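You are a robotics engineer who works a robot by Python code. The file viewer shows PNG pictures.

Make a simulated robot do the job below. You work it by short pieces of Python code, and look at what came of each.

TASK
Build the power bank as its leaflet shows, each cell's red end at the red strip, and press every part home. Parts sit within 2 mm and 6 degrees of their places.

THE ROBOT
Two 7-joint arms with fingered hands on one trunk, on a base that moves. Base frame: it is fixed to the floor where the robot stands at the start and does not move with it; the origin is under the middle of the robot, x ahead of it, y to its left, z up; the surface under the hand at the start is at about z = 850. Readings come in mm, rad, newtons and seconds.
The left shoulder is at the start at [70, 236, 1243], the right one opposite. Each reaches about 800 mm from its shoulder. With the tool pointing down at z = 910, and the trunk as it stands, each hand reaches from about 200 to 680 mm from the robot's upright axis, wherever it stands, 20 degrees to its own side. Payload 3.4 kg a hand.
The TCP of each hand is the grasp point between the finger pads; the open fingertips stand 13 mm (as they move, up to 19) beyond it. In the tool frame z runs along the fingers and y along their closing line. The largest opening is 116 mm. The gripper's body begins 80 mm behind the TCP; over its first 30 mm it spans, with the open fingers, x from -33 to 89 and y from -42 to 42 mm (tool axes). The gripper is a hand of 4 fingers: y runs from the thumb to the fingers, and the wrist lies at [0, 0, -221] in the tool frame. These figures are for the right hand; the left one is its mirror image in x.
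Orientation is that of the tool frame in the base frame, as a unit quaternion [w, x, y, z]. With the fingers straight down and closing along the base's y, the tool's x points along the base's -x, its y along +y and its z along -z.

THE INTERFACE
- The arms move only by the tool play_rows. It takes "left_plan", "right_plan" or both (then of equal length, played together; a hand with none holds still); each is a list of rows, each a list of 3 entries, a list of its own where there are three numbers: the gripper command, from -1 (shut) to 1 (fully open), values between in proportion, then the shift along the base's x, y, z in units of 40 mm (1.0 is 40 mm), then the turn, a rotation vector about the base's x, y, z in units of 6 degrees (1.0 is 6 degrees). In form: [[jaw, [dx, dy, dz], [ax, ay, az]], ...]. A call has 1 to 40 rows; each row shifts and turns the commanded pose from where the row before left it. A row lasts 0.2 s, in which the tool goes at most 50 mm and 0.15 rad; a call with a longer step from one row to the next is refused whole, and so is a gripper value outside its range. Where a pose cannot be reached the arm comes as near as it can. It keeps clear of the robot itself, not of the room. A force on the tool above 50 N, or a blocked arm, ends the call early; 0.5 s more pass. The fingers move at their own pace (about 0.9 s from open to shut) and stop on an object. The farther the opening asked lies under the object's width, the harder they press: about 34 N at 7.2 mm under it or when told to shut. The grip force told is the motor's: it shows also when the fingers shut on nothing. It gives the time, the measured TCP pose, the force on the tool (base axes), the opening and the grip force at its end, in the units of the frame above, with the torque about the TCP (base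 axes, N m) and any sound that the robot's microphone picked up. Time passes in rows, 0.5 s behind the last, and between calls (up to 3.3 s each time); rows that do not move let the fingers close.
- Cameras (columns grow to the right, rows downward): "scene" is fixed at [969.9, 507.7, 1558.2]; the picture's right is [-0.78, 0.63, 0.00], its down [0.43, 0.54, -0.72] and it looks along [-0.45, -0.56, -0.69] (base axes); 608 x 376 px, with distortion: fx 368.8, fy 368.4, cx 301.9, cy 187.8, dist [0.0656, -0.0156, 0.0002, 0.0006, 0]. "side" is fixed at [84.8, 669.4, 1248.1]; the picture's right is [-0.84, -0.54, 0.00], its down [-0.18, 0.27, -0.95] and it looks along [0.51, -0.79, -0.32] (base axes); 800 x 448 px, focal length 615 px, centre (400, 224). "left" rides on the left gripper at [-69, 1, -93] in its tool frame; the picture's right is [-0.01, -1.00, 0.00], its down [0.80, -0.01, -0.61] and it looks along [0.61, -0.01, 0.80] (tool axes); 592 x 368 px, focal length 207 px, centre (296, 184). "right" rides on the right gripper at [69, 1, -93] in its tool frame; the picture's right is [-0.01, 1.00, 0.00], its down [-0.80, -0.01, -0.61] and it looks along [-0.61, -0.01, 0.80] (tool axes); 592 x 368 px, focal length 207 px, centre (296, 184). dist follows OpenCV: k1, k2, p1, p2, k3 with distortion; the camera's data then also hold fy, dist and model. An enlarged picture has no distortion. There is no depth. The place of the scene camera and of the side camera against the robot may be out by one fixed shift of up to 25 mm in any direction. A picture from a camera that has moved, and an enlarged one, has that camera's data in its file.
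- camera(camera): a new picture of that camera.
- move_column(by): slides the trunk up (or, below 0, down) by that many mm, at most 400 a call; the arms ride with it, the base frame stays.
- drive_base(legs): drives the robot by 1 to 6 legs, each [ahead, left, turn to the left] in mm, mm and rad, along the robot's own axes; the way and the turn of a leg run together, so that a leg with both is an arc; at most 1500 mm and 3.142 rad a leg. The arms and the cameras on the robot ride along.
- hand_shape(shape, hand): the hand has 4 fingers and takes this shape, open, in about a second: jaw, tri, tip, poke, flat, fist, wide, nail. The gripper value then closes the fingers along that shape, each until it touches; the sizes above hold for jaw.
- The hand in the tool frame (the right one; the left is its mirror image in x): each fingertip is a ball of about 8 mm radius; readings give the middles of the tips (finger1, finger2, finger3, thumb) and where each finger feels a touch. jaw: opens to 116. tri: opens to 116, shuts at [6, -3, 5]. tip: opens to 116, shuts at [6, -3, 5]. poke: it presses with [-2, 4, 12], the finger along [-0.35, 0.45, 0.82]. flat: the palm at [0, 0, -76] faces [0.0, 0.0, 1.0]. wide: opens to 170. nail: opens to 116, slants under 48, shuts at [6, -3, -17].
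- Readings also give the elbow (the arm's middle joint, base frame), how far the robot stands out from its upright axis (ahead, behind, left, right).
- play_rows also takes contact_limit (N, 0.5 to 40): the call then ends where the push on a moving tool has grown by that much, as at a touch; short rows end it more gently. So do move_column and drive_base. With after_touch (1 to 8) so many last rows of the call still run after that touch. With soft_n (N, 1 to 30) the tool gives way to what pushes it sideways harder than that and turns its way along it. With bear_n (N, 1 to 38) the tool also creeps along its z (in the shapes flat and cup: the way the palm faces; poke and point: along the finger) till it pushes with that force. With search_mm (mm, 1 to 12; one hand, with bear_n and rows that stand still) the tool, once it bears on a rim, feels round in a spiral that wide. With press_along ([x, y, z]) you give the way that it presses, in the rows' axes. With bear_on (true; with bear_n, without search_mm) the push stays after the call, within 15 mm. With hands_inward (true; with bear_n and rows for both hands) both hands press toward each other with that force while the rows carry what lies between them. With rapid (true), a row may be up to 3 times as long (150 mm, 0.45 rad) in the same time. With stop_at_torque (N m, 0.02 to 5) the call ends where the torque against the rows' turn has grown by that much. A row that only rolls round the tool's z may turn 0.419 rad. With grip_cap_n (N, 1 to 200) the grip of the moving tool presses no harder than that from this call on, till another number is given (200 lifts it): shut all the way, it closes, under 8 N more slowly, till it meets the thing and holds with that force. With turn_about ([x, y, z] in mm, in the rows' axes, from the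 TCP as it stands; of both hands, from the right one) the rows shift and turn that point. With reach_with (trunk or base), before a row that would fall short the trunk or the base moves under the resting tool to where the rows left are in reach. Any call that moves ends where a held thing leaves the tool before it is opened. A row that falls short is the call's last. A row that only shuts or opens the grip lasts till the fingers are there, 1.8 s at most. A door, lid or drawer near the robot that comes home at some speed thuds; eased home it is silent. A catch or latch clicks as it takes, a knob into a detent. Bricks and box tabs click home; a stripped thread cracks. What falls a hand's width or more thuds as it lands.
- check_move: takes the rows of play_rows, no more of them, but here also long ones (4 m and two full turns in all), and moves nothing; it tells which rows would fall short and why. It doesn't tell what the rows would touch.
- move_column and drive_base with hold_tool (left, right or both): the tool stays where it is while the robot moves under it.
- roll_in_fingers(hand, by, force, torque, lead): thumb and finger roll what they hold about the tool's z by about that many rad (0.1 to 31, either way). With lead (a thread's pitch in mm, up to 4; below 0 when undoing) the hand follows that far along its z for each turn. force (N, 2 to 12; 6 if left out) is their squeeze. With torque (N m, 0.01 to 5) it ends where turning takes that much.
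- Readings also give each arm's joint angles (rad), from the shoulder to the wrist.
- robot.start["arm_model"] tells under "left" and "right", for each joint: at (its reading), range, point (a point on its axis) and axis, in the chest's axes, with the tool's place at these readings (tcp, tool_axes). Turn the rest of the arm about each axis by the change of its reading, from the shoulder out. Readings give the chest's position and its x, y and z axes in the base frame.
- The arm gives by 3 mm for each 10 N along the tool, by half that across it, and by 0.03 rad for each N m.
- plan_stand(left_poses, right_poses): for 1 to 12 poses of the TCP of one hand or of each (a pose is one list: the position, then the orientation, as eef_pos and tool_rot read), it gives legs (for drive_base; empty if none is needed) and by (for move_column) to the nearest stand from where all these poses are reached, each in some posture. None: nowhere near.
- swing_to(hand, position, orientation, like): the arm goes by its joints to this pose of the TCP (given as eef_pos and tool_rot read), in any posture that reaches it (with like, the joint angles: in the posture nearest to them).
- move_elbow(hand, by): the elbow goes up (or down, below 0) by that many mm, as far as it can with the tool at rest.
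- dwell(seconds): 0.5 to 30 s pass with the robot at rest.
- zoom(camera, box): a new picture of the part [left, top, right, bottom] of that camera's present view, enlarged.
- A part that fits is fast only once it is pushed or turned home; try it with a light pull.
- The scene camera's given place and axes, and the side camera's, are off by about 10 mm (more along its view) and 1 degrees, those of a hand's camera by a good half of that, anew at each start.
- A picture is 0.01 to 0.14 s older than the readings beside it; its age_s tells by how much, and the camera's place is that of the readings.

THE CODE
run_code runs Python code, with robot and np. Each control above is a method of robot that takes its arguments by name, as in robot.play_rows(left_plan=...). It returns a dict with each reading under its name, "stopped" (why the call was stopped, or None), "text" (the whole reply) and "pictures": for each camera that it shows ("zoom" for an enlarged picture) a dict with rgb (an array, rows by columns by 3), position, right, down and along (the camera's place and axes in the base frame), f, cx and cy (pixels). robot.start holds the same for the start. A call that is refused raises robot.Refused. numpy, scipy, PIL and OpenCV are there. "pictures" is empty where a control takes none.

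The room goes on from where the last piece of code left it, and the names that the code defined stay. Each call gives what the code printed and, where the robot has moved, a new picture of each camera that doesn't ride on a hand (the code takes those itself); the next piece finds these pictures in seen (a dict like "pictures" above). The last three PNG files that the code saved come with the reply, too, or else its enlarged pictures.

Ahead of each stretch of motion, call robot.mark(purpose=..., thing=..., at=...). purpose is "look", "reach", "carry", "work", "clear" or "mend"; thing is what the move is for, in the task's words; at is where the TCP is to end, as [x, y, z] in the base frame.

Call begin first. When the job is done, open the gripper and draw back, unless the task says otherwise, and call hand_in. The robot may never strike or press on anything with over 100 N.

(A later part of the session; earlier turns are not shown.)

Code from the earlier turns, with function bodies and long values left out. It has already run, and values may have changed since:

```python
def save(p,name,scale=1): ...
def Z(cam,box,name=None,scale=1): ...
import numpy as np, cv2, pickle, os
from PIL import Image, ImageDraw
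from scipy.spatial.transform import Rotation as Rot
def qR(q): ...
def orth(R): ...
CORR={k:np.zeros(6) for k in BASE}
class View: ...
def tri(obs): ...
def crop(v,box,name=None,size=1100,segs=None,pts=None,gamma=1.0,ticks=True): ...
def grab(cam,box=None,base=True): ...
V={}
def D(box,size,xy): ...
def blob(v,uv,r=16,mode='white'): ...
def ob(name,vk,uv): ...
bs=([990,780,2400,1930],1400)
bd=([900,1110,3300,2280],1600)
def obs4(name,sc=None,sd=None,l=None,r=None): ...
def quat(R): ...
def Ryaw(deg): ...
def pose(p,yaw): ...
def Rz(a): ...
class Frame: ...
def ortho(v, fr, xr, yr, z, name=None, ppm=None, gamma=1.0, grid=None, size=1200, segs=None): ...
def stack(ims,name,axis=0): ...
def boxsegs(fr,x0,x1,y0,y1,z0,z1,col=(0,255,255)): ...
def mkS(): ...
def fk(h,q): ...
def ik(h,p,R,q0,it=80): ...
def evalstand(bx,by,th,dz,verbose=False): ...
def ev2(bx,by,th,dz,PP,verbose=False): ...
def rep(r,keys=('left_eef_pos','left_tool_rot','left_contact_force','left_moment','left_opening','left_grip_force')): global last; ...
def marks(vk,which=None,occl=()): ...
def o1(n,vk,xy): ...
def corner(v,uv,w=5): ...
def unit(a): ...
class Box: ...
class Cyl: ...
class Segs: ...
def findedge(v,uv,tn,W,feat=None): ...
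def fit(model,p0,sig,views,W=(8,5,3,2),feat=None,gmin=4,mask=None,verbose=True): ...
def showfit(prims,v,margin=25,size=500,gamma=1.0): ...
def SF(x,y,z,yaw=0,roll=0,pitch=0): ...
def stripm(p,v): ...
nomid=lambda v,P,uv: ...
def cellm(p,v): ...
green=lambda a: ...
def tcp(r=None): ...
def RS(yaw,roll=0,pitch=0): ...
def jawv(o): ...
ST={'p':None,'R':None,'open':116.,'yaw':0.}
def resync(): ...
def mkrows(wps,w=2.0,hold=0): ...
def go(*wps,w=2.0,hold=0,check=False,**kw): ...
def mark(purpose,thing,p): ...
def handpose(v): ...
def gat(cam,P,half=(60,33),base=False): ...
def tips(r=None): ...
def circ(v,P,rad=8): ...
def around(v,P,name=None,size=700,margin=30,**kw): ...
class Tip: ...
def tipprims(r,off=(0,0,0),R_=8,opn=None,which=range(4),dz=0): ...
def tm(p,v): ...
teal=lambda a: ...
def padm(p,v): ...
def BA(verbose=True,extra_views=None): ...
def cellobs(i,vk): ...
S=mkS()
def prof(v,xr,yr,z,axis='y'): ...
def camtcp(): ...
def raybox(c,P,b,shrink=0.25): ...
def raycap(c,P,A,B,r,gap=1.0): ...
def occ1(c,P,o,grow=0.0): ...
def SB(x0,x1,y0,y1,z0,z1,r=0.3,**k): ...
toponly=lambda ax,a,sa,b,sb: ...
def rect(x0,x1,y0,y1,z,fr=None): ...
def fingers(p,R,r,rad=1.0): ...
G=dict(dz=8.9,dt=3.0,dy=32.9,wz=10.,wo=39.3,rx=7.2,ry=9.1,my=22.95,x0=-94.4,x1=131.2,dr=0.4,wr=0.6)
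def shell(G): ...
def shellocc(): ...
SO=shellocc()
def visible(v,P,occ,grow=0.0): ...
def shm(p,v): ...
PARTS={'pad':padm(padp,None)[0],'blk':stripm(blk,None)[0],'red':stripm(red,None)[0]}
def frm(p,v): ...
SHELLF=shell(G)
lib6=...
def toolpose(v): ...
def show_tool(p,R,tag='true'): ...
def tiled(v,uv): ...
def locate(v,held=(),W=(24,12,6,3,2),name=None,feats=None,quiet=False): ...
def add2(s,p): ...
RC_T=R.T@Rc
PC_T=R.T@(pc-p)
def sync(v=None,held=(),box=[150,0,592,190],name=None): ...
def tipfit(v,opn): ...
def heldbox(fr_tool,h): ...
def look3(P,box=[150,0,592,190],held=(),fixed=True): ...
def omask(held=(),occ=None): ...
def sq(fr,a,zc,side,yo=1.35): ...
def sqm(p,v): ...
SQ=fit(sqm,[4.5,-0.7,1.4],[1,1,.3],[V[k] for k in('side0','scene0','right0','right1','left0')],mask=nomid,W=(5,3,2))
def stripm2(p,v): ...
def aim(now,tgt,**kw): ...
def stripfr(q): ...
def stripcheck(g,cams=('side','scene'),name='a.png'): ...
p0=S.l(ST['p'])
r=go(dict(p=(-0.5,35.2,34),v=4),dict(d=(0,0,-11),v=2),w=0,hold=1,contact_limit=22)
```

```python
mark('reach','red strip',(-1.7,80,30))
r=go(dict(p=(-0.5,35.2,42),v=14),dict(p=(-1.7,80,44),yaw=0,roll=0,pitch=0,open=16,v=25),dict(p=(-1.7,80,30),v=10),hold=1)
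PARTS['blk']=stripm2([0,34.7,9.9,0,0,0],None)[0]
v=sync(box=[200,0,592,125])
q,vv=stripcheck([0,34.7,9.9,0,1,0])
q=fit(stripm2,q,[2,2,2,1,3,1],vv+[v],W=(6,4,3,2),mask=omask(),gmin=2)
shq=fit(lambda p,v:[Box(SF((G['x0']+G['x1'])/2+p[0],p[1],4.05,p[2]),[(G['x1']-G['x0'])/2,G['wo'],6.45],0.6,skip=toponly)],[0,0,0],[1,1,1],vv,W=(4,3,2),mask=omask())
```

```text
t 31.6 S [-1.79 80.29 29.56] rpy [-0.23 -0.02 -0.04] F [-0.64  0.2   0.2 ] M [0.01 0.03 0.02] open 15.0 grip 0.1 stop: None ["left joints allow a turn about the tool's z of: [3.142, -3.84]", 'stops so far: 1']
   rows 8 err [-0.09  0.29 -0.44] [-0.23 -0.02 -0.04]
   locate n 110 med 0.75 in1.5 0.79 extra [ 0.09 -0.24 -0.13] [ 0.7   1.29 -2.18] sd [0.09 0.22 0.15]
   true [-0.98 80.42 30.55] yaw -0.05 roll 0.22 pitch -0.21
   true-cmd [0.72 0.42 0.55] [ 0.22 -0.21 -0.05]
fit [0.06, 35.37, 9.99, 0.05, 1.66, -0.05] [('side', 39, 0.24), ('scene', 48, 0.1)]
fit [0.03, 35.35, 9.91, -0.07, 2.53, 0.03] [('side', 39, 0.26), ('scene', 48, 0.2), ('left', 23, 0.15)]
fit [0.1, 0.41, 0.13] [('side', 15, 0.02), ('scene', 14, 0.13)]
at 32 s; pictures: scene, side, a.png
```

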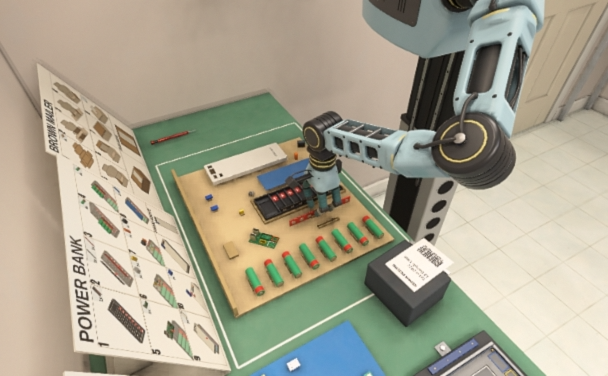

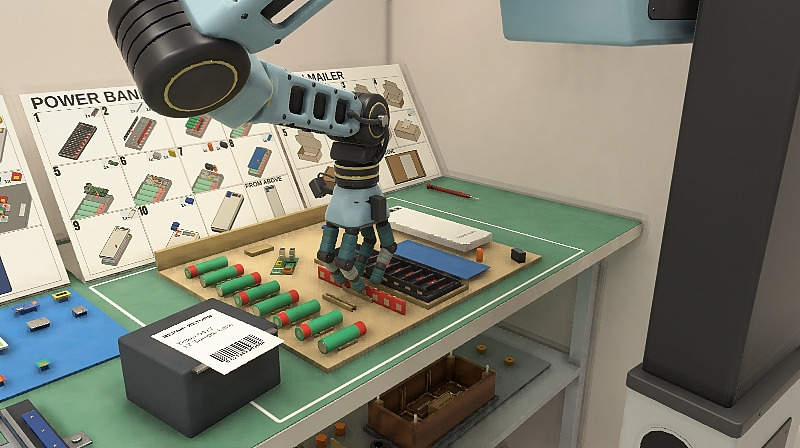

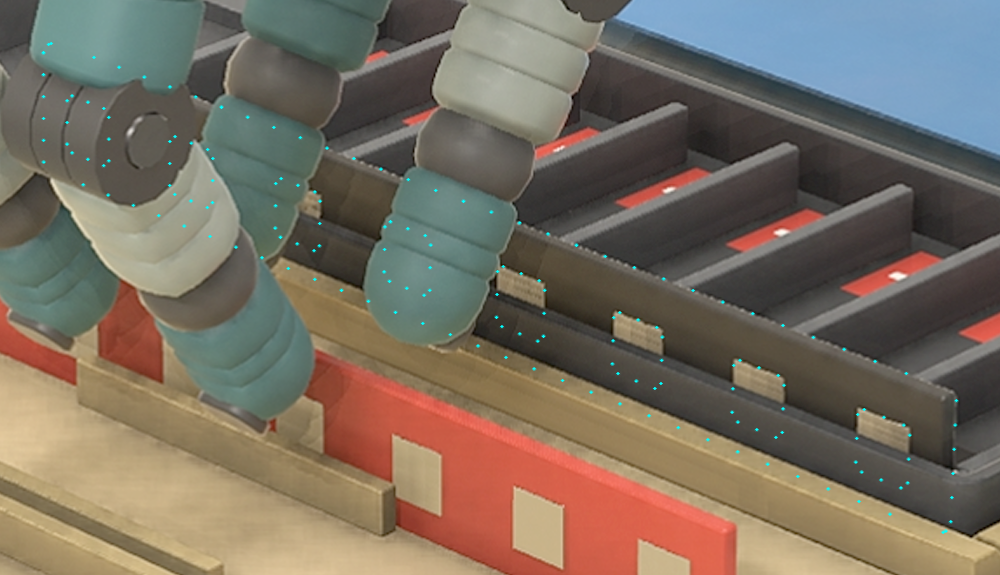

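```python
lib7=r'''
def sub(fr,x,y,z,yaw=0,roll=0,pitch=0): return Frame(fr.w([x,y,z]),R=fr.R@Rot.from_euler('xyz',[roll,pitch,yaw],degrees=True).as_matrix())
def FB(fr,x0,x1,y0,y1,z0,z1,r=0.3,**k): return Box(sub(fr,(x0+x1)/2,(y0+y1)/2,(z0+z1)/2),[(x1-x0)/2,(y1-y0)/2,(z1-z0)/2],r,**k)
def shellf(H):
    f=[FB(H,22.2*k-G['dt']/2,22.2*k+G['dt']/2,-G['dy'],G['dy'],0,G['dz'],G['dr'],skip=toponly,step=5) for k in range(-4,5)]
    f.append(Segs(sum([rect(22.2*(i-3.5)-G['rx'],22.2*(i-3.5)+G['rx'],-G['my']-G['ry'],-G['my']+G['ry'],0,H) for i in range(8)],[]),step=4))
    f.append(FB(H,G['x0'],G['x1'],-G['wo'],G['wo'],-2.4,G['wz'],G['wr'],skip=toponly,step=6))
    return f
def shello(H):
    return [FB(H,22.2*k-1.5,22.2*k+1.5,-32.9,32.9,0,8.9) for k in range(-4,5)]+[FB(H,*a) for a in [(-94.8,131.3,36.8,39.3,-2,10.5),(-94.8,131.3,-39.3,-36.8,-2,10.5),(-94.8,-92.3,-39,39,-2,10.5),(128.8,131.3,-39,39,-2,10.5),(-92.3,-90.6,-25.5,25.5,0,14),(127,128.6,-25.5,25.5,0,14)]]
INSH={}   # name -> function(H) -> primitive, for parts seated in the shell
def setshell(h):
    global H,HP,SHELLF,SO
    HP=np.array(h,float); H=SF(h[0],h[1],0,h[2]); SHELLF=shellf(H); SO=shello(H)
    for k,f in INSH.items(): PARTS[k]=f(H)
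def fitshell(views,held=(),W=(5,3,2)):
    def m(p,v): return shellf(SF(p[0],p[1],0,p[2]))
    h=fit(m,HP,[1,1,1],views,W=W,mask=omask(held),gmin=2); setshell(h); return h
def toH(fr):
    e=Rot.from_matrix(H.R.T@fr.R).as_euler('xyz',degrees=True); return np.r_[H.l(fr.o),e[2],e[0],e[1]]
def HFr(*a,**k): return sub(H,*a,**k)
'''
open('lib7.py','w').write(lib7); exec(lib7)
INSH['blk']=lambda H: Box(sub(H,0,34.8,9.9),[87.9,1.3,9.93],0.5)
setshell([0,0.3,0])
SHP=S.w([[-96,-40,10],[-96,40,10],[132,-40,10],[132,40,0]])
vv=[gat('side',SHP),gat('scene',SHP)]
for w in vv: fitshell([w])
fitshell(vv); v=sync(v)
q=fit(stripm2,q,[2,2,2,1,3,1],vv+[v],W=(6,4,3,2),mask=omask(),gmin=2); print(toH(SF(*q)))
crop(v,[1500,0,3300,1000],'a.png',1100,gamma=0.6);
```

```text
fit [0.03, 0.36, -0.05] [('side', 116, 0.24)]
fit [-0.0, 0.52, -0.0] [('scene', 105, 0.02)]
fit [0.01, 0.44, 0.04] [('side', 118, 0.24), ('scene', 105, 0.02)]
   locate n 109 med 0.30 in1.5 0.94 extra [-0.08  0.03  0.08] [ 0.05  0.23 -1.29] sd [0.08 0.16 0.13]
   true [-0.95 80.55 29.4 ] yaw -0.06 roll -0.12 pitch -0.05
   true-cmd [ 0.03  0.13 -1.15] [-0.34  0.17 -0.01]
Traceback (most recent call last):
  File "code45", line 31, in <module>
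    q=fit(stripm2,q,[2,2,2,1,3,1],vv+[v],W=(6,4,3,2),mask=omask(),gmin=2); print(toH(SF(*q)))
IndexError: index 140 is out of bounds for axis 0 with size 76
at 32 s; pictures: 295_zoom.png, 296_zoom.png, 297_zoom.png
```

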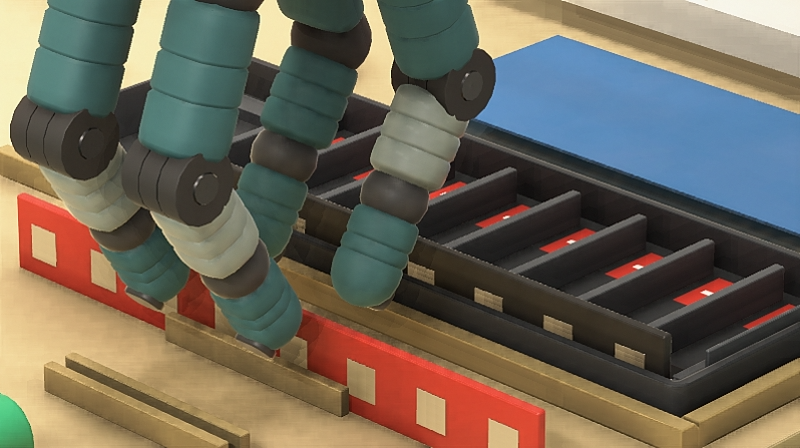

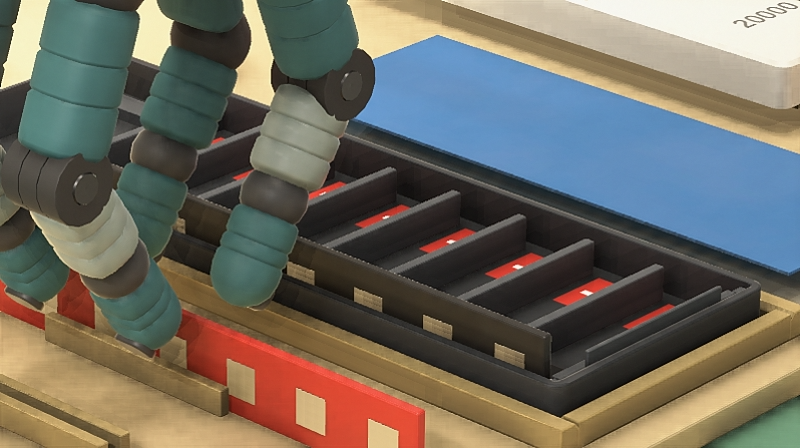

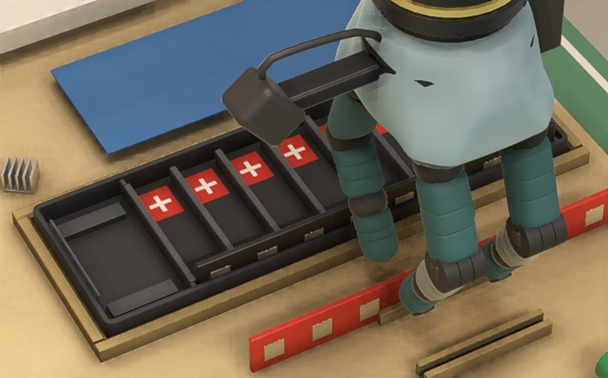

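```python
def stripm2(p,v):
    fr=SF(p[0],p[1],p[2],p[3],p[4],p[5]); o=[Box(fr,[175.85/2,1.3,19.85/2],0.5)]
    if v is not None and v.cam in('side','scene'): o.append(sq(fr,SQ[0],SQ[1],1,SQ[2]))
    return o
mark('reach','red strip',(-1.7,80,19.4))
r=go(dict(p=(-1.7,80,19.2),yaw=0,v=8),w=1)
r=go(dict(open=0,n=1),w=0,hold=1,grip_cap_n=20); print(r.get('left_touch'))
del PARTS['red']
mark('carry','red strip',(0,-34.5,35))
r=go(dict(d=(0,0,12),v=8),dict(p=(-1.7,78,56),v=20),dict(p=(0,-33.5,56),v=32),dict(p=(0,-34.5,34),v=10),hold=1)
g=[0,-34.5,23,0,0,0]
vv=look3(S.w([[-90,-35,34],[90,-35,34],[-90,-35,8],[90,-35,8]]),held=stripm2(g,None),box=[130,0,460,125])
q=fit(stripm2,g,[2,2,2,1,3,1],vv,W=(12,6,3,2),mask=omask(),gmin=2); print(toH(SF(*q)))
Image.fromarray(showfit(stripm2(q,vv[1]),vv[1],size=900,gamma=0.7)).save('a.png')
```

```text
t 32.5 S [-1.02 78.7  19.56] rpy [-0.23 -0.02 -0.04] F [-0.15  0.28  0.7 ] M [-0.03  0.02  0.02] open 15.0 grip 0.0 stop: None ["left joints allow a turn about the tool's z of: [3.316, -3.84]", 'stops so far: 1']
   rows 3 err [ 0.68 -1.3   0.36] [-0.11  0.03 -0.04]
t 33.8 S [-1.02 78.7  19.36] rpy [-0.23 -0.02 -0.04] F [-0.71 -0.02  0.7 ] M [-0.    0.01 -0.01] open 0.0 grip 19.4 stop: None ["left joints allow a turn about the tool's z of: [3.316, -3.84]", 'stops so far: 1']
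   rows 2 err [ 0.68 -1.3   0.16] [-0.11  0.03 -0.04]
[[-19.2, 2.8, 4.3], [19.2, 2.6, 4.6], [18.5, -1.4, 3.8], [-18.2, 0.1, 3.9]]
t 37.2 S [ -1.09 -35.23  33.46] rpy [-0.23 -0.02 -0.04] F [-0.16  0.38 -0.3 ] M [0.01 0.   0.03] open 0.0 grip 19.8 stop: None ["left joints allow a turn about the tool's z of: [3.142, -3.491]", 'stops so far: 1']
   rows 12 err [-1.09 -0.73 -0.54] [-0.11  0.03 -0.04]
   locate n 101 med 0.53 in1.5 0.85 extra [-0.22  0.02 -0.01] [-0.6   0.13  0.29] sd [0.12 0.42 0.19]
   true [ -0.14 -34.49  32.7 ] yaw -0.01 roll -0.11 pitch 0.05
   true-cmd [-0.14  0.01 -1.3 ] [ 0.01  0.1  -0.01]
fit [-0.19, -34.06, 22.62, 0.4, 5.49, 0.22] [('left', 16, 1.22), ('side', 112, 0.84), ('scene', 96, 0.68)]
[ -0.23 -34.5   22.62   0.36   5.49   0.22]
at 37 s; pictures: scene, side, a.png
```

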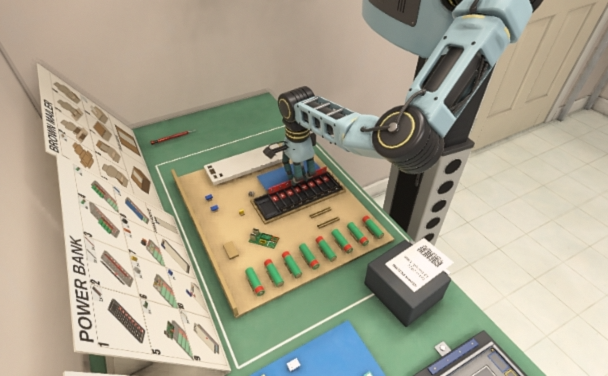

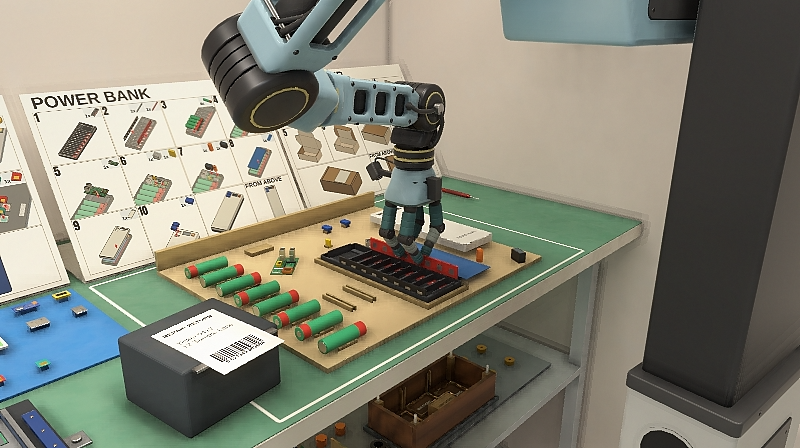

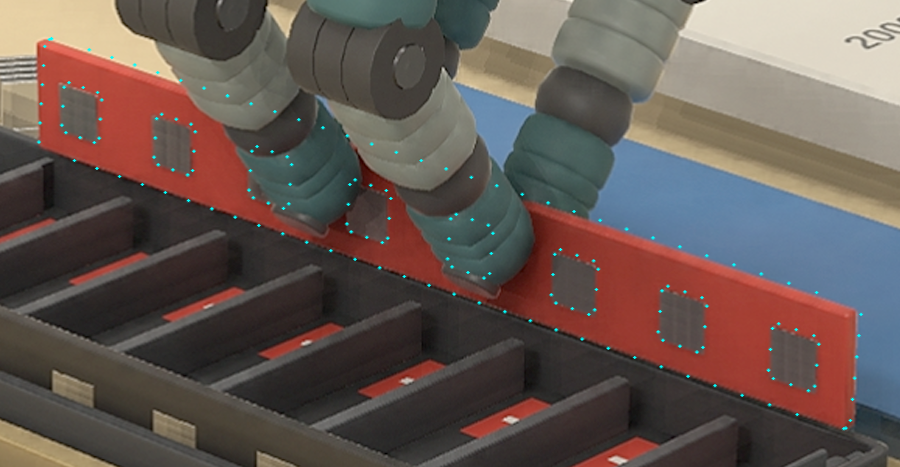

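```python
def score(model,p,views,mask=None,feat=None):
    tot=0;n=0
    for v in views:
        c=v.pose()[0]; PT_=[q.pts(c,q.plan(c)) for q in model(p,v)]; P=np.vstack([a for a,b in PT_]); T=np.vstack([b for a,b in PT_])
        uv=v.proj(P); ok=(uv[:,0]>15)&(uv[:,0]<v.W-15)&(uv[:,1]>15)&(uv[:,1]<v.H-15)
        if mask is not None: ok&=mask(v,P,uv)
        if not ok.any(): continue
        m,nn,g=findedge(v,uv[ok],unit(v.proj(P+0.1*T)-uv)[ok],3,feat); d=np.abs(((m-uv[ok])*nn).sum(1))
        tot+=(np.minimum(g,12)/12*np.exp(-d**2/2)).sum(); n+=ok.sum()
    return tot/max(n,1)
def mfit(model,p0,sig,views,jit,n=8,mask=None,feat=None,W=(8,5,3,2),seed=0):
    rs=np.random.RandomState(seed); out=[]
    for i in range(n):
        s=np.array(p0,float)+(rs.randn(len(p0))*np.array(jit) if i else 0)
        q=fit(model,s,sig,views,W=W,mask=mask,gmin=2,feat=feat,verbose=False); out.append((score(model,q,views,mask,feat),q))
    out.sort(key=lambda a:-a[0]); print('scores',[round(a,2) for a,b in out])
    return fit(model,out[0][1],sig,views,W=(3,2),mask=mask,gmin=2,feat=feat)
q=mfit(stripm2,[0,-34,21.5,0,0,0],[2,2,2,1,3,1],vv,[.3,.7,.7,.2,1.5,.1],mask=omask()); print(toH(SF(*q)))
stack([showfit(stripm2(q,v),v,size=s_,gamma=0.7) for v,s_ in zip(vv[1:],(900,900))],'a.png');
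v=vv[0]; crop(v,[1200,0,2300,900],'b.png',800,gamma=0.6);
```

```text
scores [np.float64(0.91), np.float64(0.91), np.float64(0.88), np.float64(0.84), np.float64(0.83), np.float64(0.78), np.float64(0.63), np.float64(0.6)]
fit [-0.12, -33.69, 22.54, 0.65, -1.8, 0.08] [('left', 17, 0.22), ('side', 113, 0.23), ('scene', 93, 0.27)]
[ -0.16 -34.14  22.54   0.61  -1.8    0.08]
at 37 s; pictures: a.png, b.png
```

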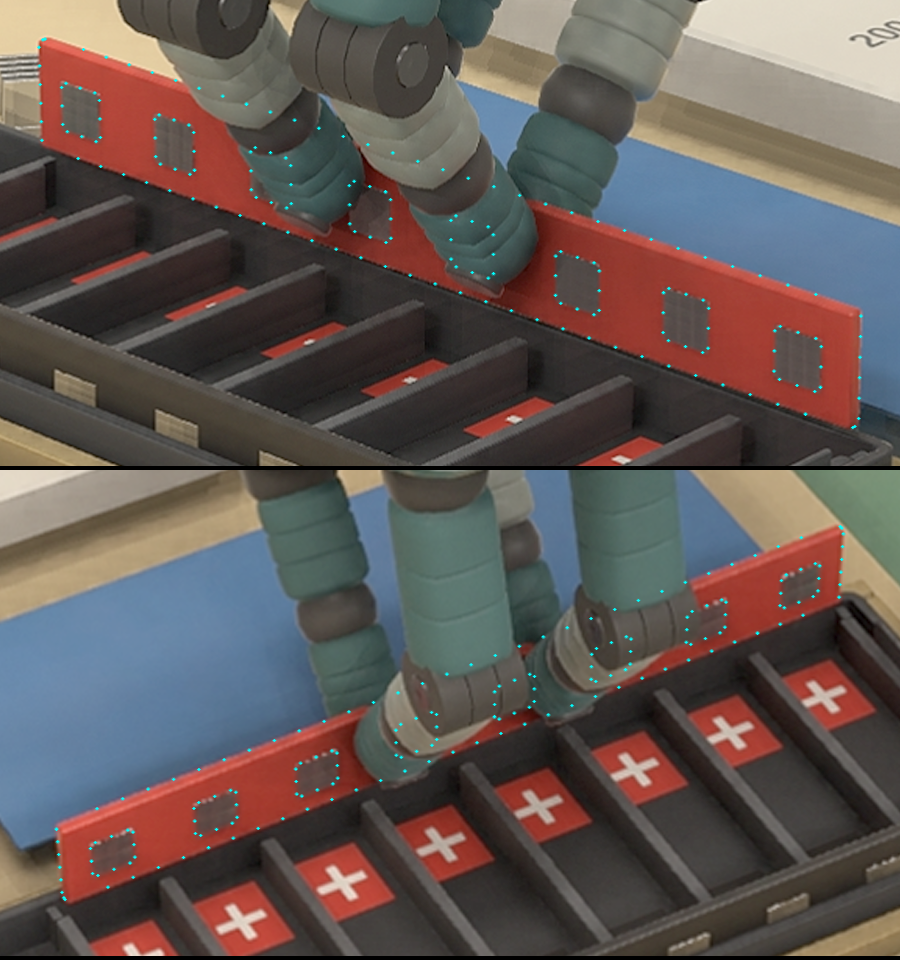

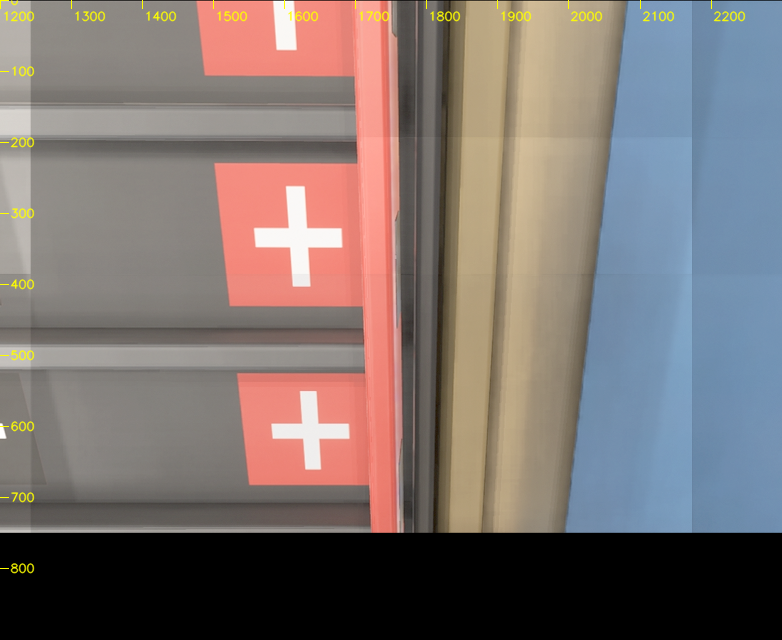

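```python
w_=aim(SF(*q),HFr(0,-34.6,20.8,0,-1.8,0.08),v=3); print(w_)
mark('carry','red strip',w_['p'])
r=go(w_,w=1,hold=1)
def stripcheck(g,cams=('side','scene'),name='a.png',jit=[.3,.6,.6,.2,1,.1]):
    Pts=S.w([[-90,g[1],g[2]+11],[90,g[1],g[2]+11],[-90,g[1],g[2]-8],[90,g[1],g[2]-8]])
    vv=[gat(c,Pts) for c in cams]
    q=mfit(stripm2,g,[2,1,2,0.5,2,1],vv,jit,n=6,mask=omask()); print('in shell',toH(SF(*q)))
    Image.fromarray(showfit(stripm2(q,vv[0]),vv[0],size=700,gamma=0.7)).save(name)
    return q,vv
q,vv=stripcheck([0,-34.2,21,0,-1.8,0])
```

```text
{'p': array([  0.  , -34.96,  30.96]), 'yaw': np.float64(-0.6154509306883834), 'roll': np.float64(-0.1035307302058224), 'pitch': np.float64(0.05316037314389732), 'v': 3}
t 37.9 S [  0.04 -35.35  33.06] rpy [-0.22 -0.13 -0.51] F [-0.62  0.71 -1.3 ] M [-0.01  0.02 -0.01] open 0.0 grip 20.1 stop: None ["left joints allow a turn about the tool's z of: [3.142, -3.491]", 'stops so far: 1']
   rows 3 err [ 0.04 -0.39  2.1 ] [-0.12 -0.18  0.11]
scores [np.float64(0.94), np.float64(0.94), np.float64(0.94), np.float64(0.94), np.float64(0.94), np.float64(0.94)]
fit [-0.2, -33.71, 21.75, 0.22, -1.34, 0.11] [('side', 109, 0.16), ('scene', 96, 0.22)]
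in shell [ -0.23 -34.16  21.75   0.18  -1.34   0.11]
at 38 s; pictures: scene, side, a.png
```

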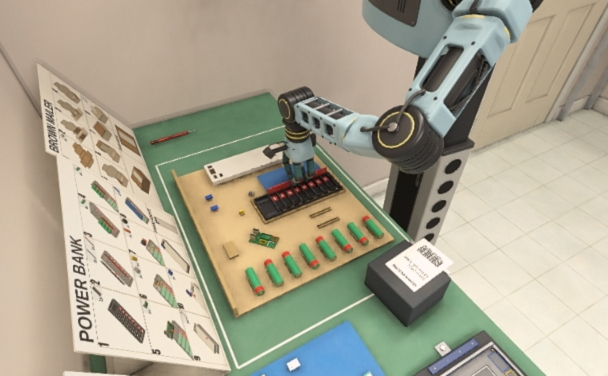

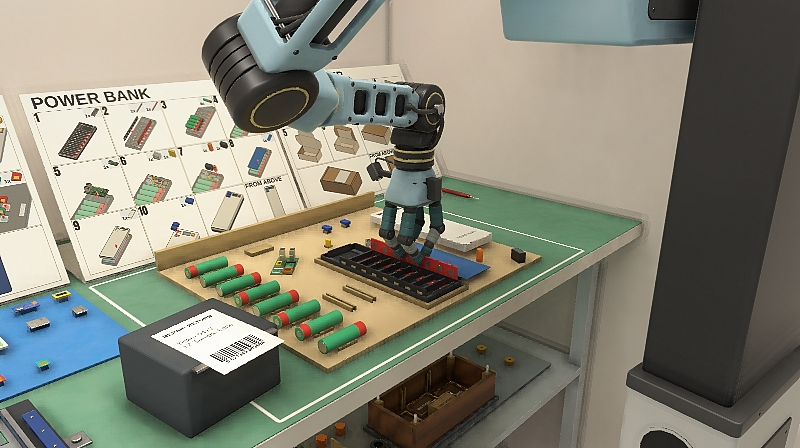

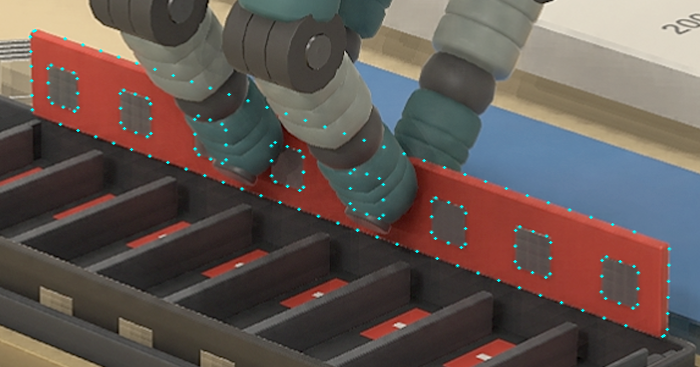

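```python
mark('carry','red strip',(0,-35,22.5))
r=go(dict(d=(0.1,-0.1,-8.6),yaw=ST['yaw']-0.1,v=2.5),w=0,hold=1,contact_limit=5)
q,vv=stripcheck([0,-34.3,S.l(tcp()[0])[2]-10.5,0,-1,0])
```

```text
t 39.1 S [  0.55 -34.76  23.76] rpy [-0.22 -0.13 -0.51] F [ 0.95 -0.25  0.6 ] M [-0.01 -0.01 -0.06] open 0.0 grip 20.0 stop: None ["left joints allow a turn about the tool's z of: [3.142, -3.491]", 'stops so far: 1']
   rows 5 err [0.45 0.3  1.4 ] [-0.12 -0.18  0.21]
scores [np.float64(0.94), np.float64(0.94), np.float64(0.94), np.float64(0.94), np.float64(0.94), np.float64(0.94)]
fit [0.13, -33.89, 13.63, 0.05, -1.1, 0.06] [('side', 89, 0.23), ('scene', 94, 0.24)]
in shell [  0.09 -34.33  13.63   0.01  -1.1    0.06]
at 39 s; pictures: scene, side, a.png
```

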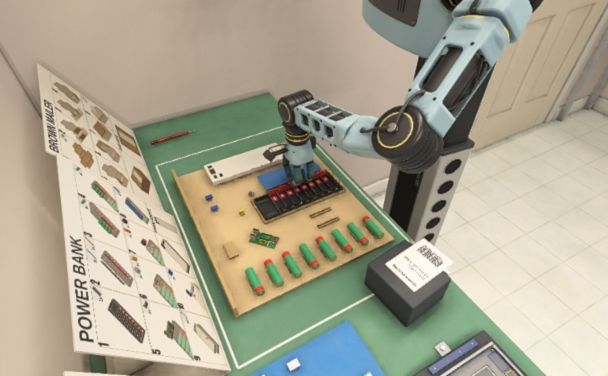

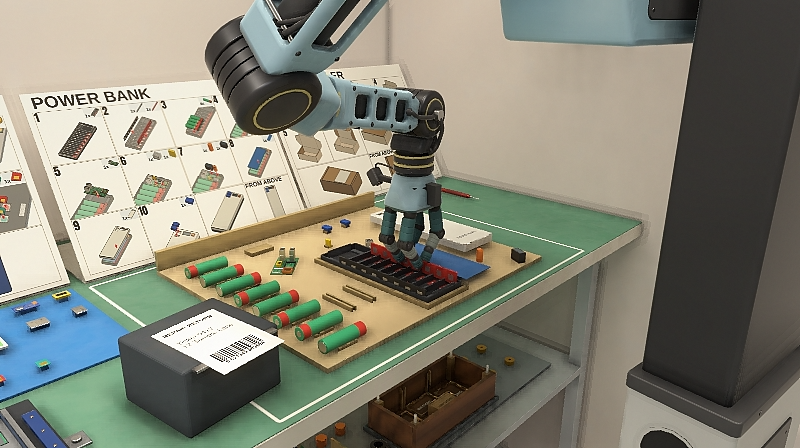

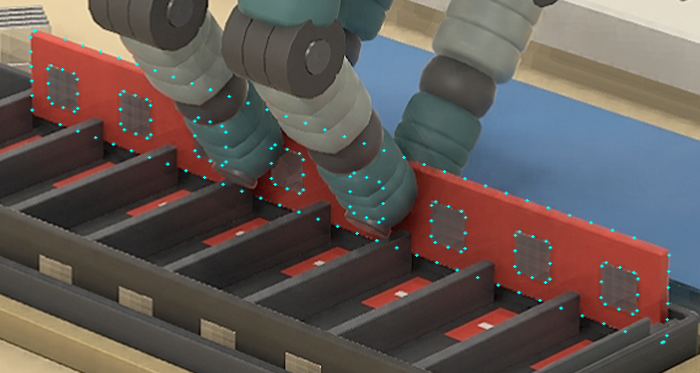

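```python
mark('work','red strip',(0,-34.7,29))
r=go(dict(open=9,n=1.2),dict(p=(0,-35,39),v=10),dict(open=0,n=1),w=1,grip_cap_n=34)
r=go(dict(p=(0,-35,33),v=4),dict(d=(0,0,-9),v=2),w=0,hold=1,contact_limit=16)
print(r.get('left_touch'),r['left_fingertips'])
q,vv=stripcheck([0,-34.3,10.2,0,0,0])
```

```text
t 45.8 S [ -0.18 -33.36  39.86] rpy [-0.22 -0.13 -0.97] F [ 0.26 -0.36  0.4 ] M [-0.    0.02  0.  ] open 0.0 grip 33.9 stop: None ["left joints allow a turn about the tool's z of: [3.142, -3.491]", 'stops so far: 1']
   rows 5 err [-0.18  1.64  0.86] [-0.12 -0.18 -0.25]
t 47.8 S [  0.08 -36.15  30.96] rpy [-0.32 -0.26 -1.08] F [ 1.99  0.23 14.1 ] M [ 0.03 -0.06 -0.03] open 0.0 grip 5.3 stop: None ["left joints allow a turn about the tool's z of: [3.142, -3.491]", 'heard: snap', 'stops so far: 1']
   rows 7 err [ 0.08 -1.15  6.96] [-0.22 -0.31 -0.36]
[None, None, None, [-18.5, 0.5, 8.0]] [[-19.0, 6.1, 5.4], [19.4, 4.9, 3.9], [19.8, -4.4, 4.1], [-17.7, -2.5, 3.7]]
scores [np.float64(0.88), np.float64(0.88), np.float64(0.88), np.float64(0.87), np.float64(0.87), np.float64(0.87)]
fit [-0.21, -34.55, 9.78, -0.28, 0.81, -0.04] [('side', 94, 0.15), ('scene', 85, 0.23)]
in shell [ -0.24 -34.99   9.78  -0.32   0.81  -0.04]
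at 48 s; pictures: scene, side, a.png
```

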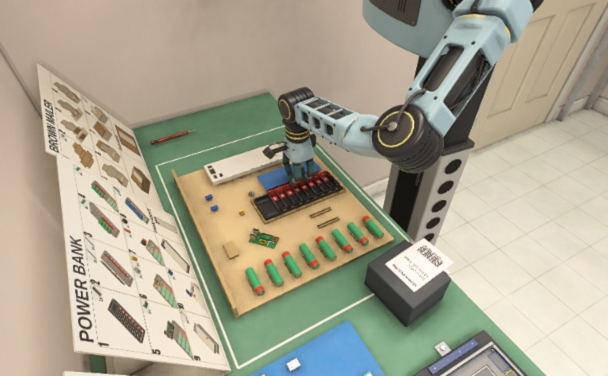

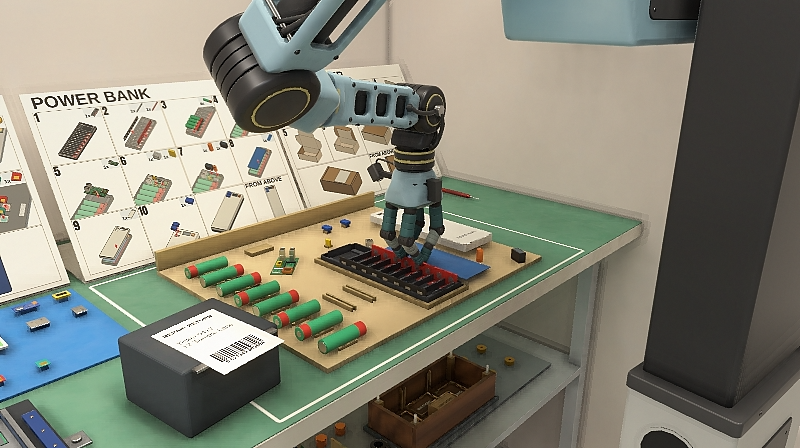

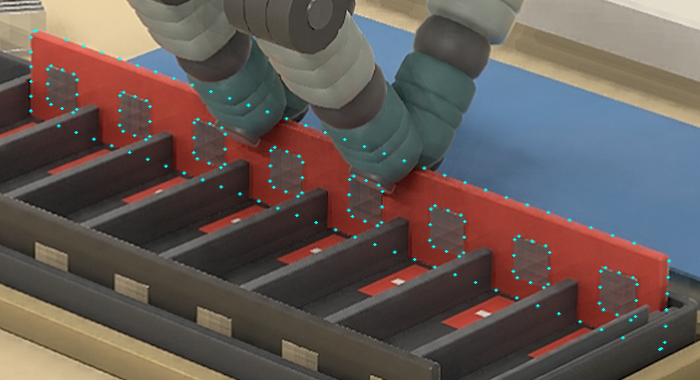

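```python
INSH['red']=lambda H: Box(sub(H,0,-34.7,9.85),[87.9,1.3,9.93],0.5); setshell(HP)
print(S.l(tri([(V['side0'],D(*bd,(250,452))),(V['scene0'],D(*bs,(1183,780)))])[0]))
print(S.l(tri([(V['side0'],D(*bd,(248,496))),(V['scene0'],D(*bs,(1283,780)))])[0]))
print('box corners',[S.l(V['side0'].onz(D(*bd,xy),S.o[2]+z)) for xy in ((250,452),(508,570)) for z in (60,70,80)])
print('wall',S.l(tri([(V['side0'],D(*bd,(19,268))),(V['scene0'],D(*bs,(422,1030)))])[0]),S.l(tri([(V['side0'],D(*bd,(31,270))),(V['scene0'],D(*bs,(403,1037)))])[0]))
go(dict(p=(0,-35,44),v=14),dict(p=(-60,120,60),yaw=60,open=24),dict(p=(-84,186,45),yaw=90),check=True)
go(dict(p=(0,-35,44),v=14),dict(p=(-60,120,60),yaw=-60,open=24),dict(p=(-84,186,45),yaw=-90),check=True)
```

```text
[ 17.97 295.35  63.36]
[-10.82 313.31  65.88]
box corners [array([ 24.08, 292.19,  60.  ]), array([  5.34, 302.58,  70.  ]), array([-13.4 , 312.97,  80.  ]), array([-88.34, 283.22,  60.  ]), array([-103.58,  293.88,   70.  ]), array([-118.82,  304.55,   80.  ])]
wall [280.76 236.94  31.27] [286.45 231.36  26.1 ]
15 every row is in reach
left fingertips at the last pose, as now bent (base frame): [[496.0, 184.0, 901.0], [490.0, 146.0, 902.0], [499.0, 145.0, 902.0], [503.0, 182.0, 903.0]]
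15 every row is in reach
left fingertips at the last pose, as now bent (base frame): [[501.0, 145.0, 901.0], [506.0, 182.0, 902.0], [497.0, 184.0, 902.0], [493.0, 147.0, 903.0]]
at 48 s; pictures: scene, side
```

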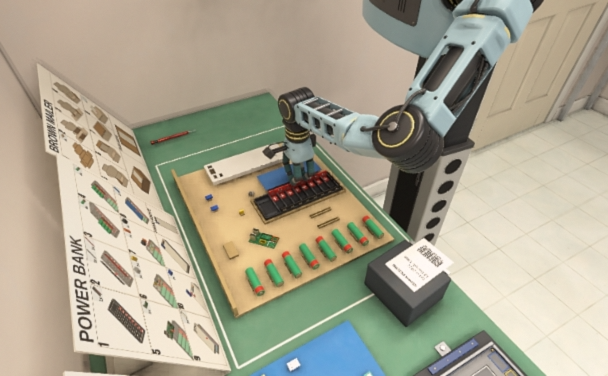

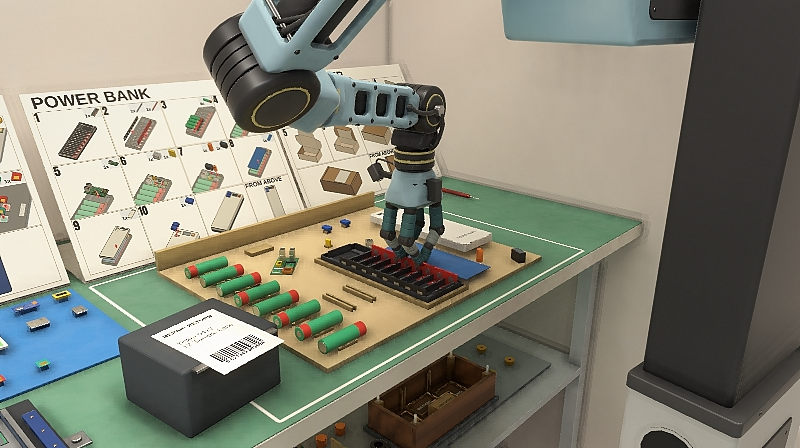

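```python
mark('reach','cell',(-84,186,32))
r=go(dict(p=(0,-35,46),v=16),dict(p=(-84,184,52),yaw=90,roll=0,pitch=0,open=24),dict(p=(-84,186,32),v=12),hold=1)
print(r['left_fingertips'],r['left_joint angles'])
vv=[gat('side',SHP),gat('scene',SHP)]; fitshell(vv)
v=sync(box=[150,0,450,190]); V['left4']=v
tipfit(v,24)
T=tips(); Pk=np.r_[T,T+[50,0,90],T+[-50,0,90]]
vs=gat('side',Pk); vc=gat('scene',Pk); V['side4']=vs; V['scene4']=vc
stack([around(vs,Pk,size=750,margin=10,gamma=0.8),around(vc,Pk,size=750,margin=10,gamma=0.8)],'a.png',1);
```

```text
t 52.4 S [-85.05 184.54  31.66] rpy [-0.15 -0.18 89.71] F [ 0.77 -0.99 -0.9 ] M [-0.01 -0.   -0.05] open 24.0 grip 0.0 stop: None ["left joints allow a turn about the tool's z of: [4.538, -2.443]", 'stops so far: 1']
   rows 18 err [-1.05 -1.46 -0.34] [ 0.17 -0.15 -0.29]
[[-18.8, 20.1, 5.3], [18.8, 20.9, 4.3], [19.1, -19.8, 5.1], [-17.6, -19.7, 5.4]] [0.284, 1.201, -1.262, 2.246, -2.522, 1.178, 1.288]
fit [-0.28, 0.48, -0.02] [('side', 97, 0.02), ('scene', 213, 0.01)]
   locate n 41 med 0.43 in1.5 0.98 extra [0.03 0.05 0.03] [-0.75  0.67 -1.16] sd [0.32 2.71 2.11]
   true [-84.4  185.4   32.43] yaw 89.75 roll 0.06 pitch -0.10
   true-cmd [-0.4  -0.6   0.43] [ 0.06 -0.1  -0.25]
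fit [1.73, 0.07, 2.36, 8.01, 24.51] [('left', 56, 0.81)]
at 52 s; pictures: scene, side, a.png
```

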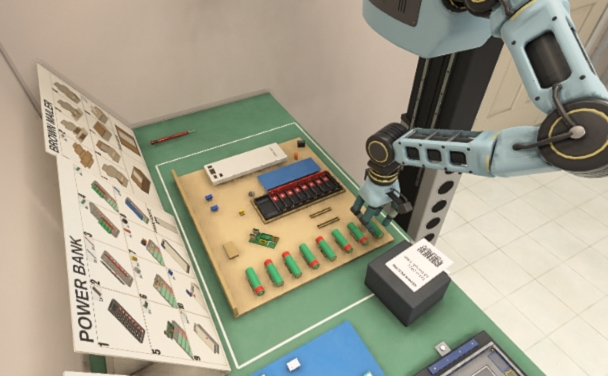

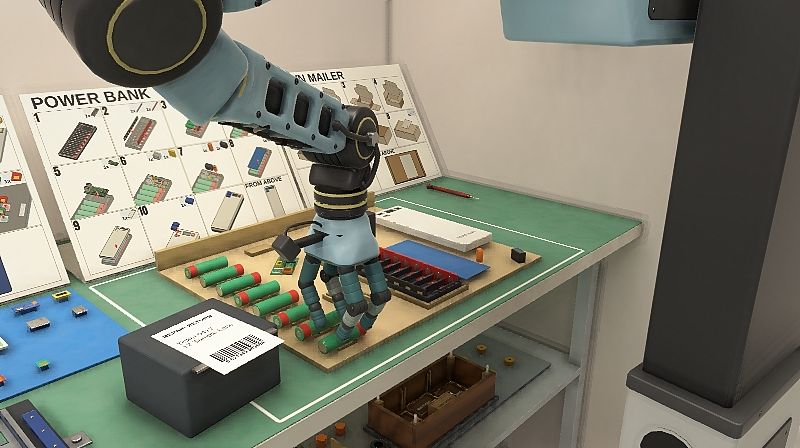

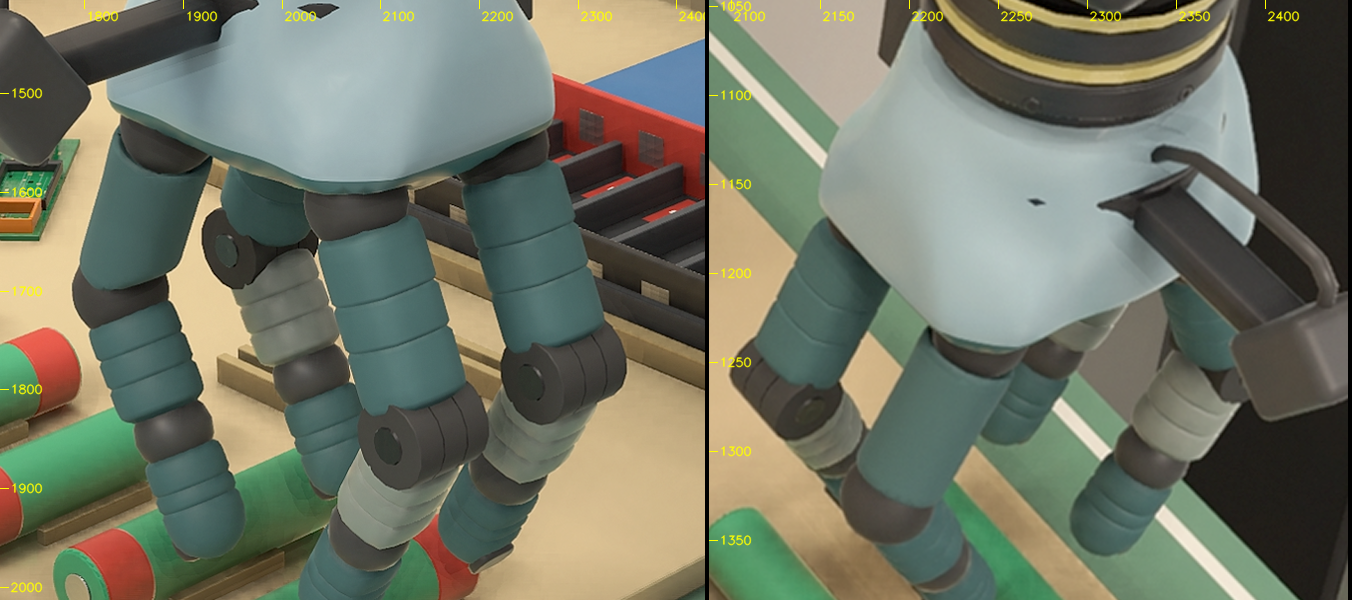

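```python
def AD(v,P,size,margin,xy):
    uv=v.proj(P); return D([*(uv.min(0)-margin),*(uv.max(0)+margin)],size,xy)
pt,Rt=ST['p'],ST['R']
for n,a,b in [('knuckle',(120,290),(885-709,497)),('disc',(226,249),(812-709,410))]:
    P,e=tri([(vs,AD(vs,Pk,750,10,a)),(vc,AD(vc,Pk,750,10,b))]); print(n,Rt.T@(P-pt),e)
def onplane(v,uv,P0,n):
    p,d=v.ray(uv); return p+d*((P0-p)@n/(d@n))
for n,a,x in [('thumb distal joint',(172,430),-19),('thumb knuckle',(120,290),-19),('thumb base',(165,135),-19),('f disc',(389,445),-19-11),('f2 disc',(533,380),19-11),('f2 joint',(508,478),19)]:
    print(n,Rt.T@(onplane(vs,AD(vs,Pk,750,10,a),pt+Rt@[x,0,0],Rt[:,0])-pt))
def m(q,v): return [Tip(pt+Rt@[19*sx+q[0],q[1]+(8+q[4]/2)*sy,5.3+q[2]],Rt@[0,sy*0.68,-0.73],q[3]) for sx,sy in ([(-1,-1),(1,1)] if v.cam=='side' else [(-1,1),(1,1)])]
qq=fit(m,[0,0,0,7.8,24],[3,3,3,.3,1],[vs,vc],W=(10,6,3),feat=teal)
```

```text
knuckle [-18.29 -44.75 -37.48] [array([ 0.4, -0.4]), array([0.1, 0.3])]
disc [  9.19 -44.13 -37.87] [array([-0.1,  0.1]), array([-0. , -0.1])]
thumb distal joint [-19.   -28.99 -11.59]
thumb knuckle [-19.   -43.97 -37.86]
thumb base [-19.   -27.68 -76.48]
f disc [-30.    47.91 -39.67]
f2 disc [  8.    47.45 -39.42]
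f2 joint [19.   29.31 -7.69]
fit [2.66, -2.4, 1.64, 8.93, 26.95] [('side', 30, 0.46), ('scene', 28, 1.42)]
at 52 s; pictures: none, as the robot has not moved
```

```python
def fingers(p,R,r,rad=1.0):
    out=[]
    for t in r['left_fingertips']:
        t=np.array(t,float); i=len(out)//3; sy=1 if i<2 else -1; b=np.array([19*[-1,1,1,-1][i],sy*28,-77.])
        d=t-b; L=np.linalg.norm(d); a=(42.5**2-51**2+L*L)/(2*L); h=np.sqrt(max(42.5**2-a*a,0)); n=np.array([0,sy,0.]); n=unit(n-d*(n@d)/L**2)
        k=b+d*a/L+n*h
        out+=[(R@t+p,R@k+p,10.5*rad),(R@k+p,R@b+p,14*rad),(R@(k+0.25*(t-k))+p,R@k+p,15*rad)]
    out+=[(R@np.array([0,0,-115.])+p,R@np.array([0,0,-260.])+p,50),(R@np.array([-30,0,-105.])+p,R@np.array([-75,0,-105.])+p,22)][:1]
    return out
def initview(v):
    pc=ST['p']+ST['R']@PC_T; Rc=ST['R']@RC_T
    c=np.r_[Rot.from_matrix(v.R0.T@Rc).as_rotvec(),v.R0.T@(pc-v.p0)]-CORR['left']
    return c
src=lib6.replace("res=lambda x:np.r_[((v.proj(P,extra=x)-m)*n).sum(1),x/sc]","res=lambda x:np.r_[((v.proj(P,extra=x)-m)*n).sum(1),(x-getattr(v,'prior',0))/sc]").replace("np.r_[[0.003]*3,[1.5]*3]","np.r_[[0.001]*3,[0.4]*3]")
exec(src); lib6=src
def sync(v=None,held=(),box=[150,0,592,190],name=None,upd=True):
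    if v is None:
        v=grab('left',box,base=False); v.read=last
    c=initview(v); v.prior=np.r_[c[:3]*0.2,c[3:]*0.6]; v.extra=v.prior.copy()
    p,R=locate(v,held,name=name,W=(16,8,4,3,2)); print('   true-cmd',S.R.T@(p-ST['p']),S.R.T@np.degrees(Rot.from_matrix(R@ST['R'].T).as_rotvec()))
    if upd: ST['p'],ST['R']=p,R
    return v
ST['p']=S.w([-84.3,185.8,32.2])
mark('reach','cell',(-84,186,14.3))
r=go(dict(p=(-84,186,14.3),yaw=90,roll=0,pitch=0,v=10),w=1)
r=go(dict(open=0,n=1),w=0,hold=1,grip_cap_n=16); print(r.get('left_touch'),r['left_fingertips'])
del PARTS['cell0']
bx=HFr(-77.7,0,0).o; bx=S.l(bx)
mark('carry','cell',(bx[0],bx[1],40))
r=go(dict(d=(0,0,10),v=9),dict(p=(-84,180,50),v=22),dict(p=(bx[0],bx[1]+2,52),v=35),dict(p=(bx[0],bx[1],39),v=9),hold=1)
def cellm2(p,v): return [Cyl(SF(p[0],p[1],p[2],p[3],roll=90+p[4]),9.16,32.22,1.0)]
def cellcheck(g,hand=True,name='a.png',box=[200,0,400,185]):
    Pts=S.w([[g[0]+a,g[1]+b,g[2]+c] for a in(-12,12) for b in(-42,42) for c in(-12,10)])
    vv=[gat(c,Pts) for c in('side','scene')]
    if hand: vv.append(sync(held=cellm2(g,None),box=box,upd=False))
    q=mfit(cellm2,g,[2,2,2,1,1],vv,[.5,.6,.6,.2,.2],n=5,mask=omask()); 
    fr=SF(q[0],q[1],q[2],q[3],q[4]); print('in shell',toH(fr))
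    stack([showfit(cellm2(q,v),v,size=380,gamma=0.8) for v in vv],name,1)
    return q,vv
q,vv=cellcheck([bx[0],bx[1]+0.3,39-7.6,0,0])
```

```text
t 53.5 S [-84.45 183.93  14.16] rpy [ 0.    0.   90.19] F [-0.08 -0.11  0.  ] M [-0.    0.02 -0.02] open 24.0 grip 0.1 stop: None ["left joints allow a turn about the tool's z of: [4.538, -2.443]", 'stops so far: 1']
   rows 3 err [-0.45 -2.07 -0.14] [0.   0.   0.19]
t 54.7 S [-84.23 183.86  14.06] rpy [-0.07 -0.09 90.28] F [-0.3  -0.05 -0.1 ] M [ 0.01 -0.01 -0.01] open 14.2 grip 15.9 stop: None ["left joints allow a turn about the tool's z of: [4.538, -2.443]", 'stops so far: 1']
   rows 2 err [-0.23 -2.14 -0.24] [ 0.09 -0.07  0.28]
[[-19.0, 9.2, 5.0], [19.2, 8.5, 4.8], [18.3, -8.3, 6.6], [-18.5, -8.2, 5.5]] [[-18.7, 14.3, 3.8], [19.8, 13.8, 3.8], [19.7, -14.6, 4.0], [-18.2, -13.7, 3.4]]
t 58.1 S [-77.47   2.04  40.16] rpy [-0.07 -0.09 90.28] F [ 0.48  0.79 -0.5 ] M [-0.05  0.   -0.01] open 14.3 grip 15.7 stop: None ["left joints allow a turn about the tool's z of: [5.236, -1.745]", 'stops so far: 1']
   rows 12 err [0.51 1.54 1.16] [ 0.09 -0.07  0.28]
   locate n 42 med 0.42 in1.5 0.86 extra [-0.   -0.06 -0.04] [-1.52 -0.51  1.2 ] sd [0.25 0.14 0.13]
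   true [-77.15   1.67  39.97] yaw 90.35 roll 0.04 pitch 0.15
   true-cmd [0.83 1.16 0.97] [0.04 0.15 0.35]
scores [np.float64(0.67), np.float64(0.67), np.float64(0.64), np.float64(0.63), np.float64(0.63)]
fit [-77.22, 2.38, 31.66, -0.0, 0.29] [('side', 25, 0.28), ('scene', 27, 0.48), ('left', 20, 0.4)]
in shell [-76.94   1.88  31.66   0.02   0.29   0.  ]
at 58 s; pictures: scene, side, a.png
```

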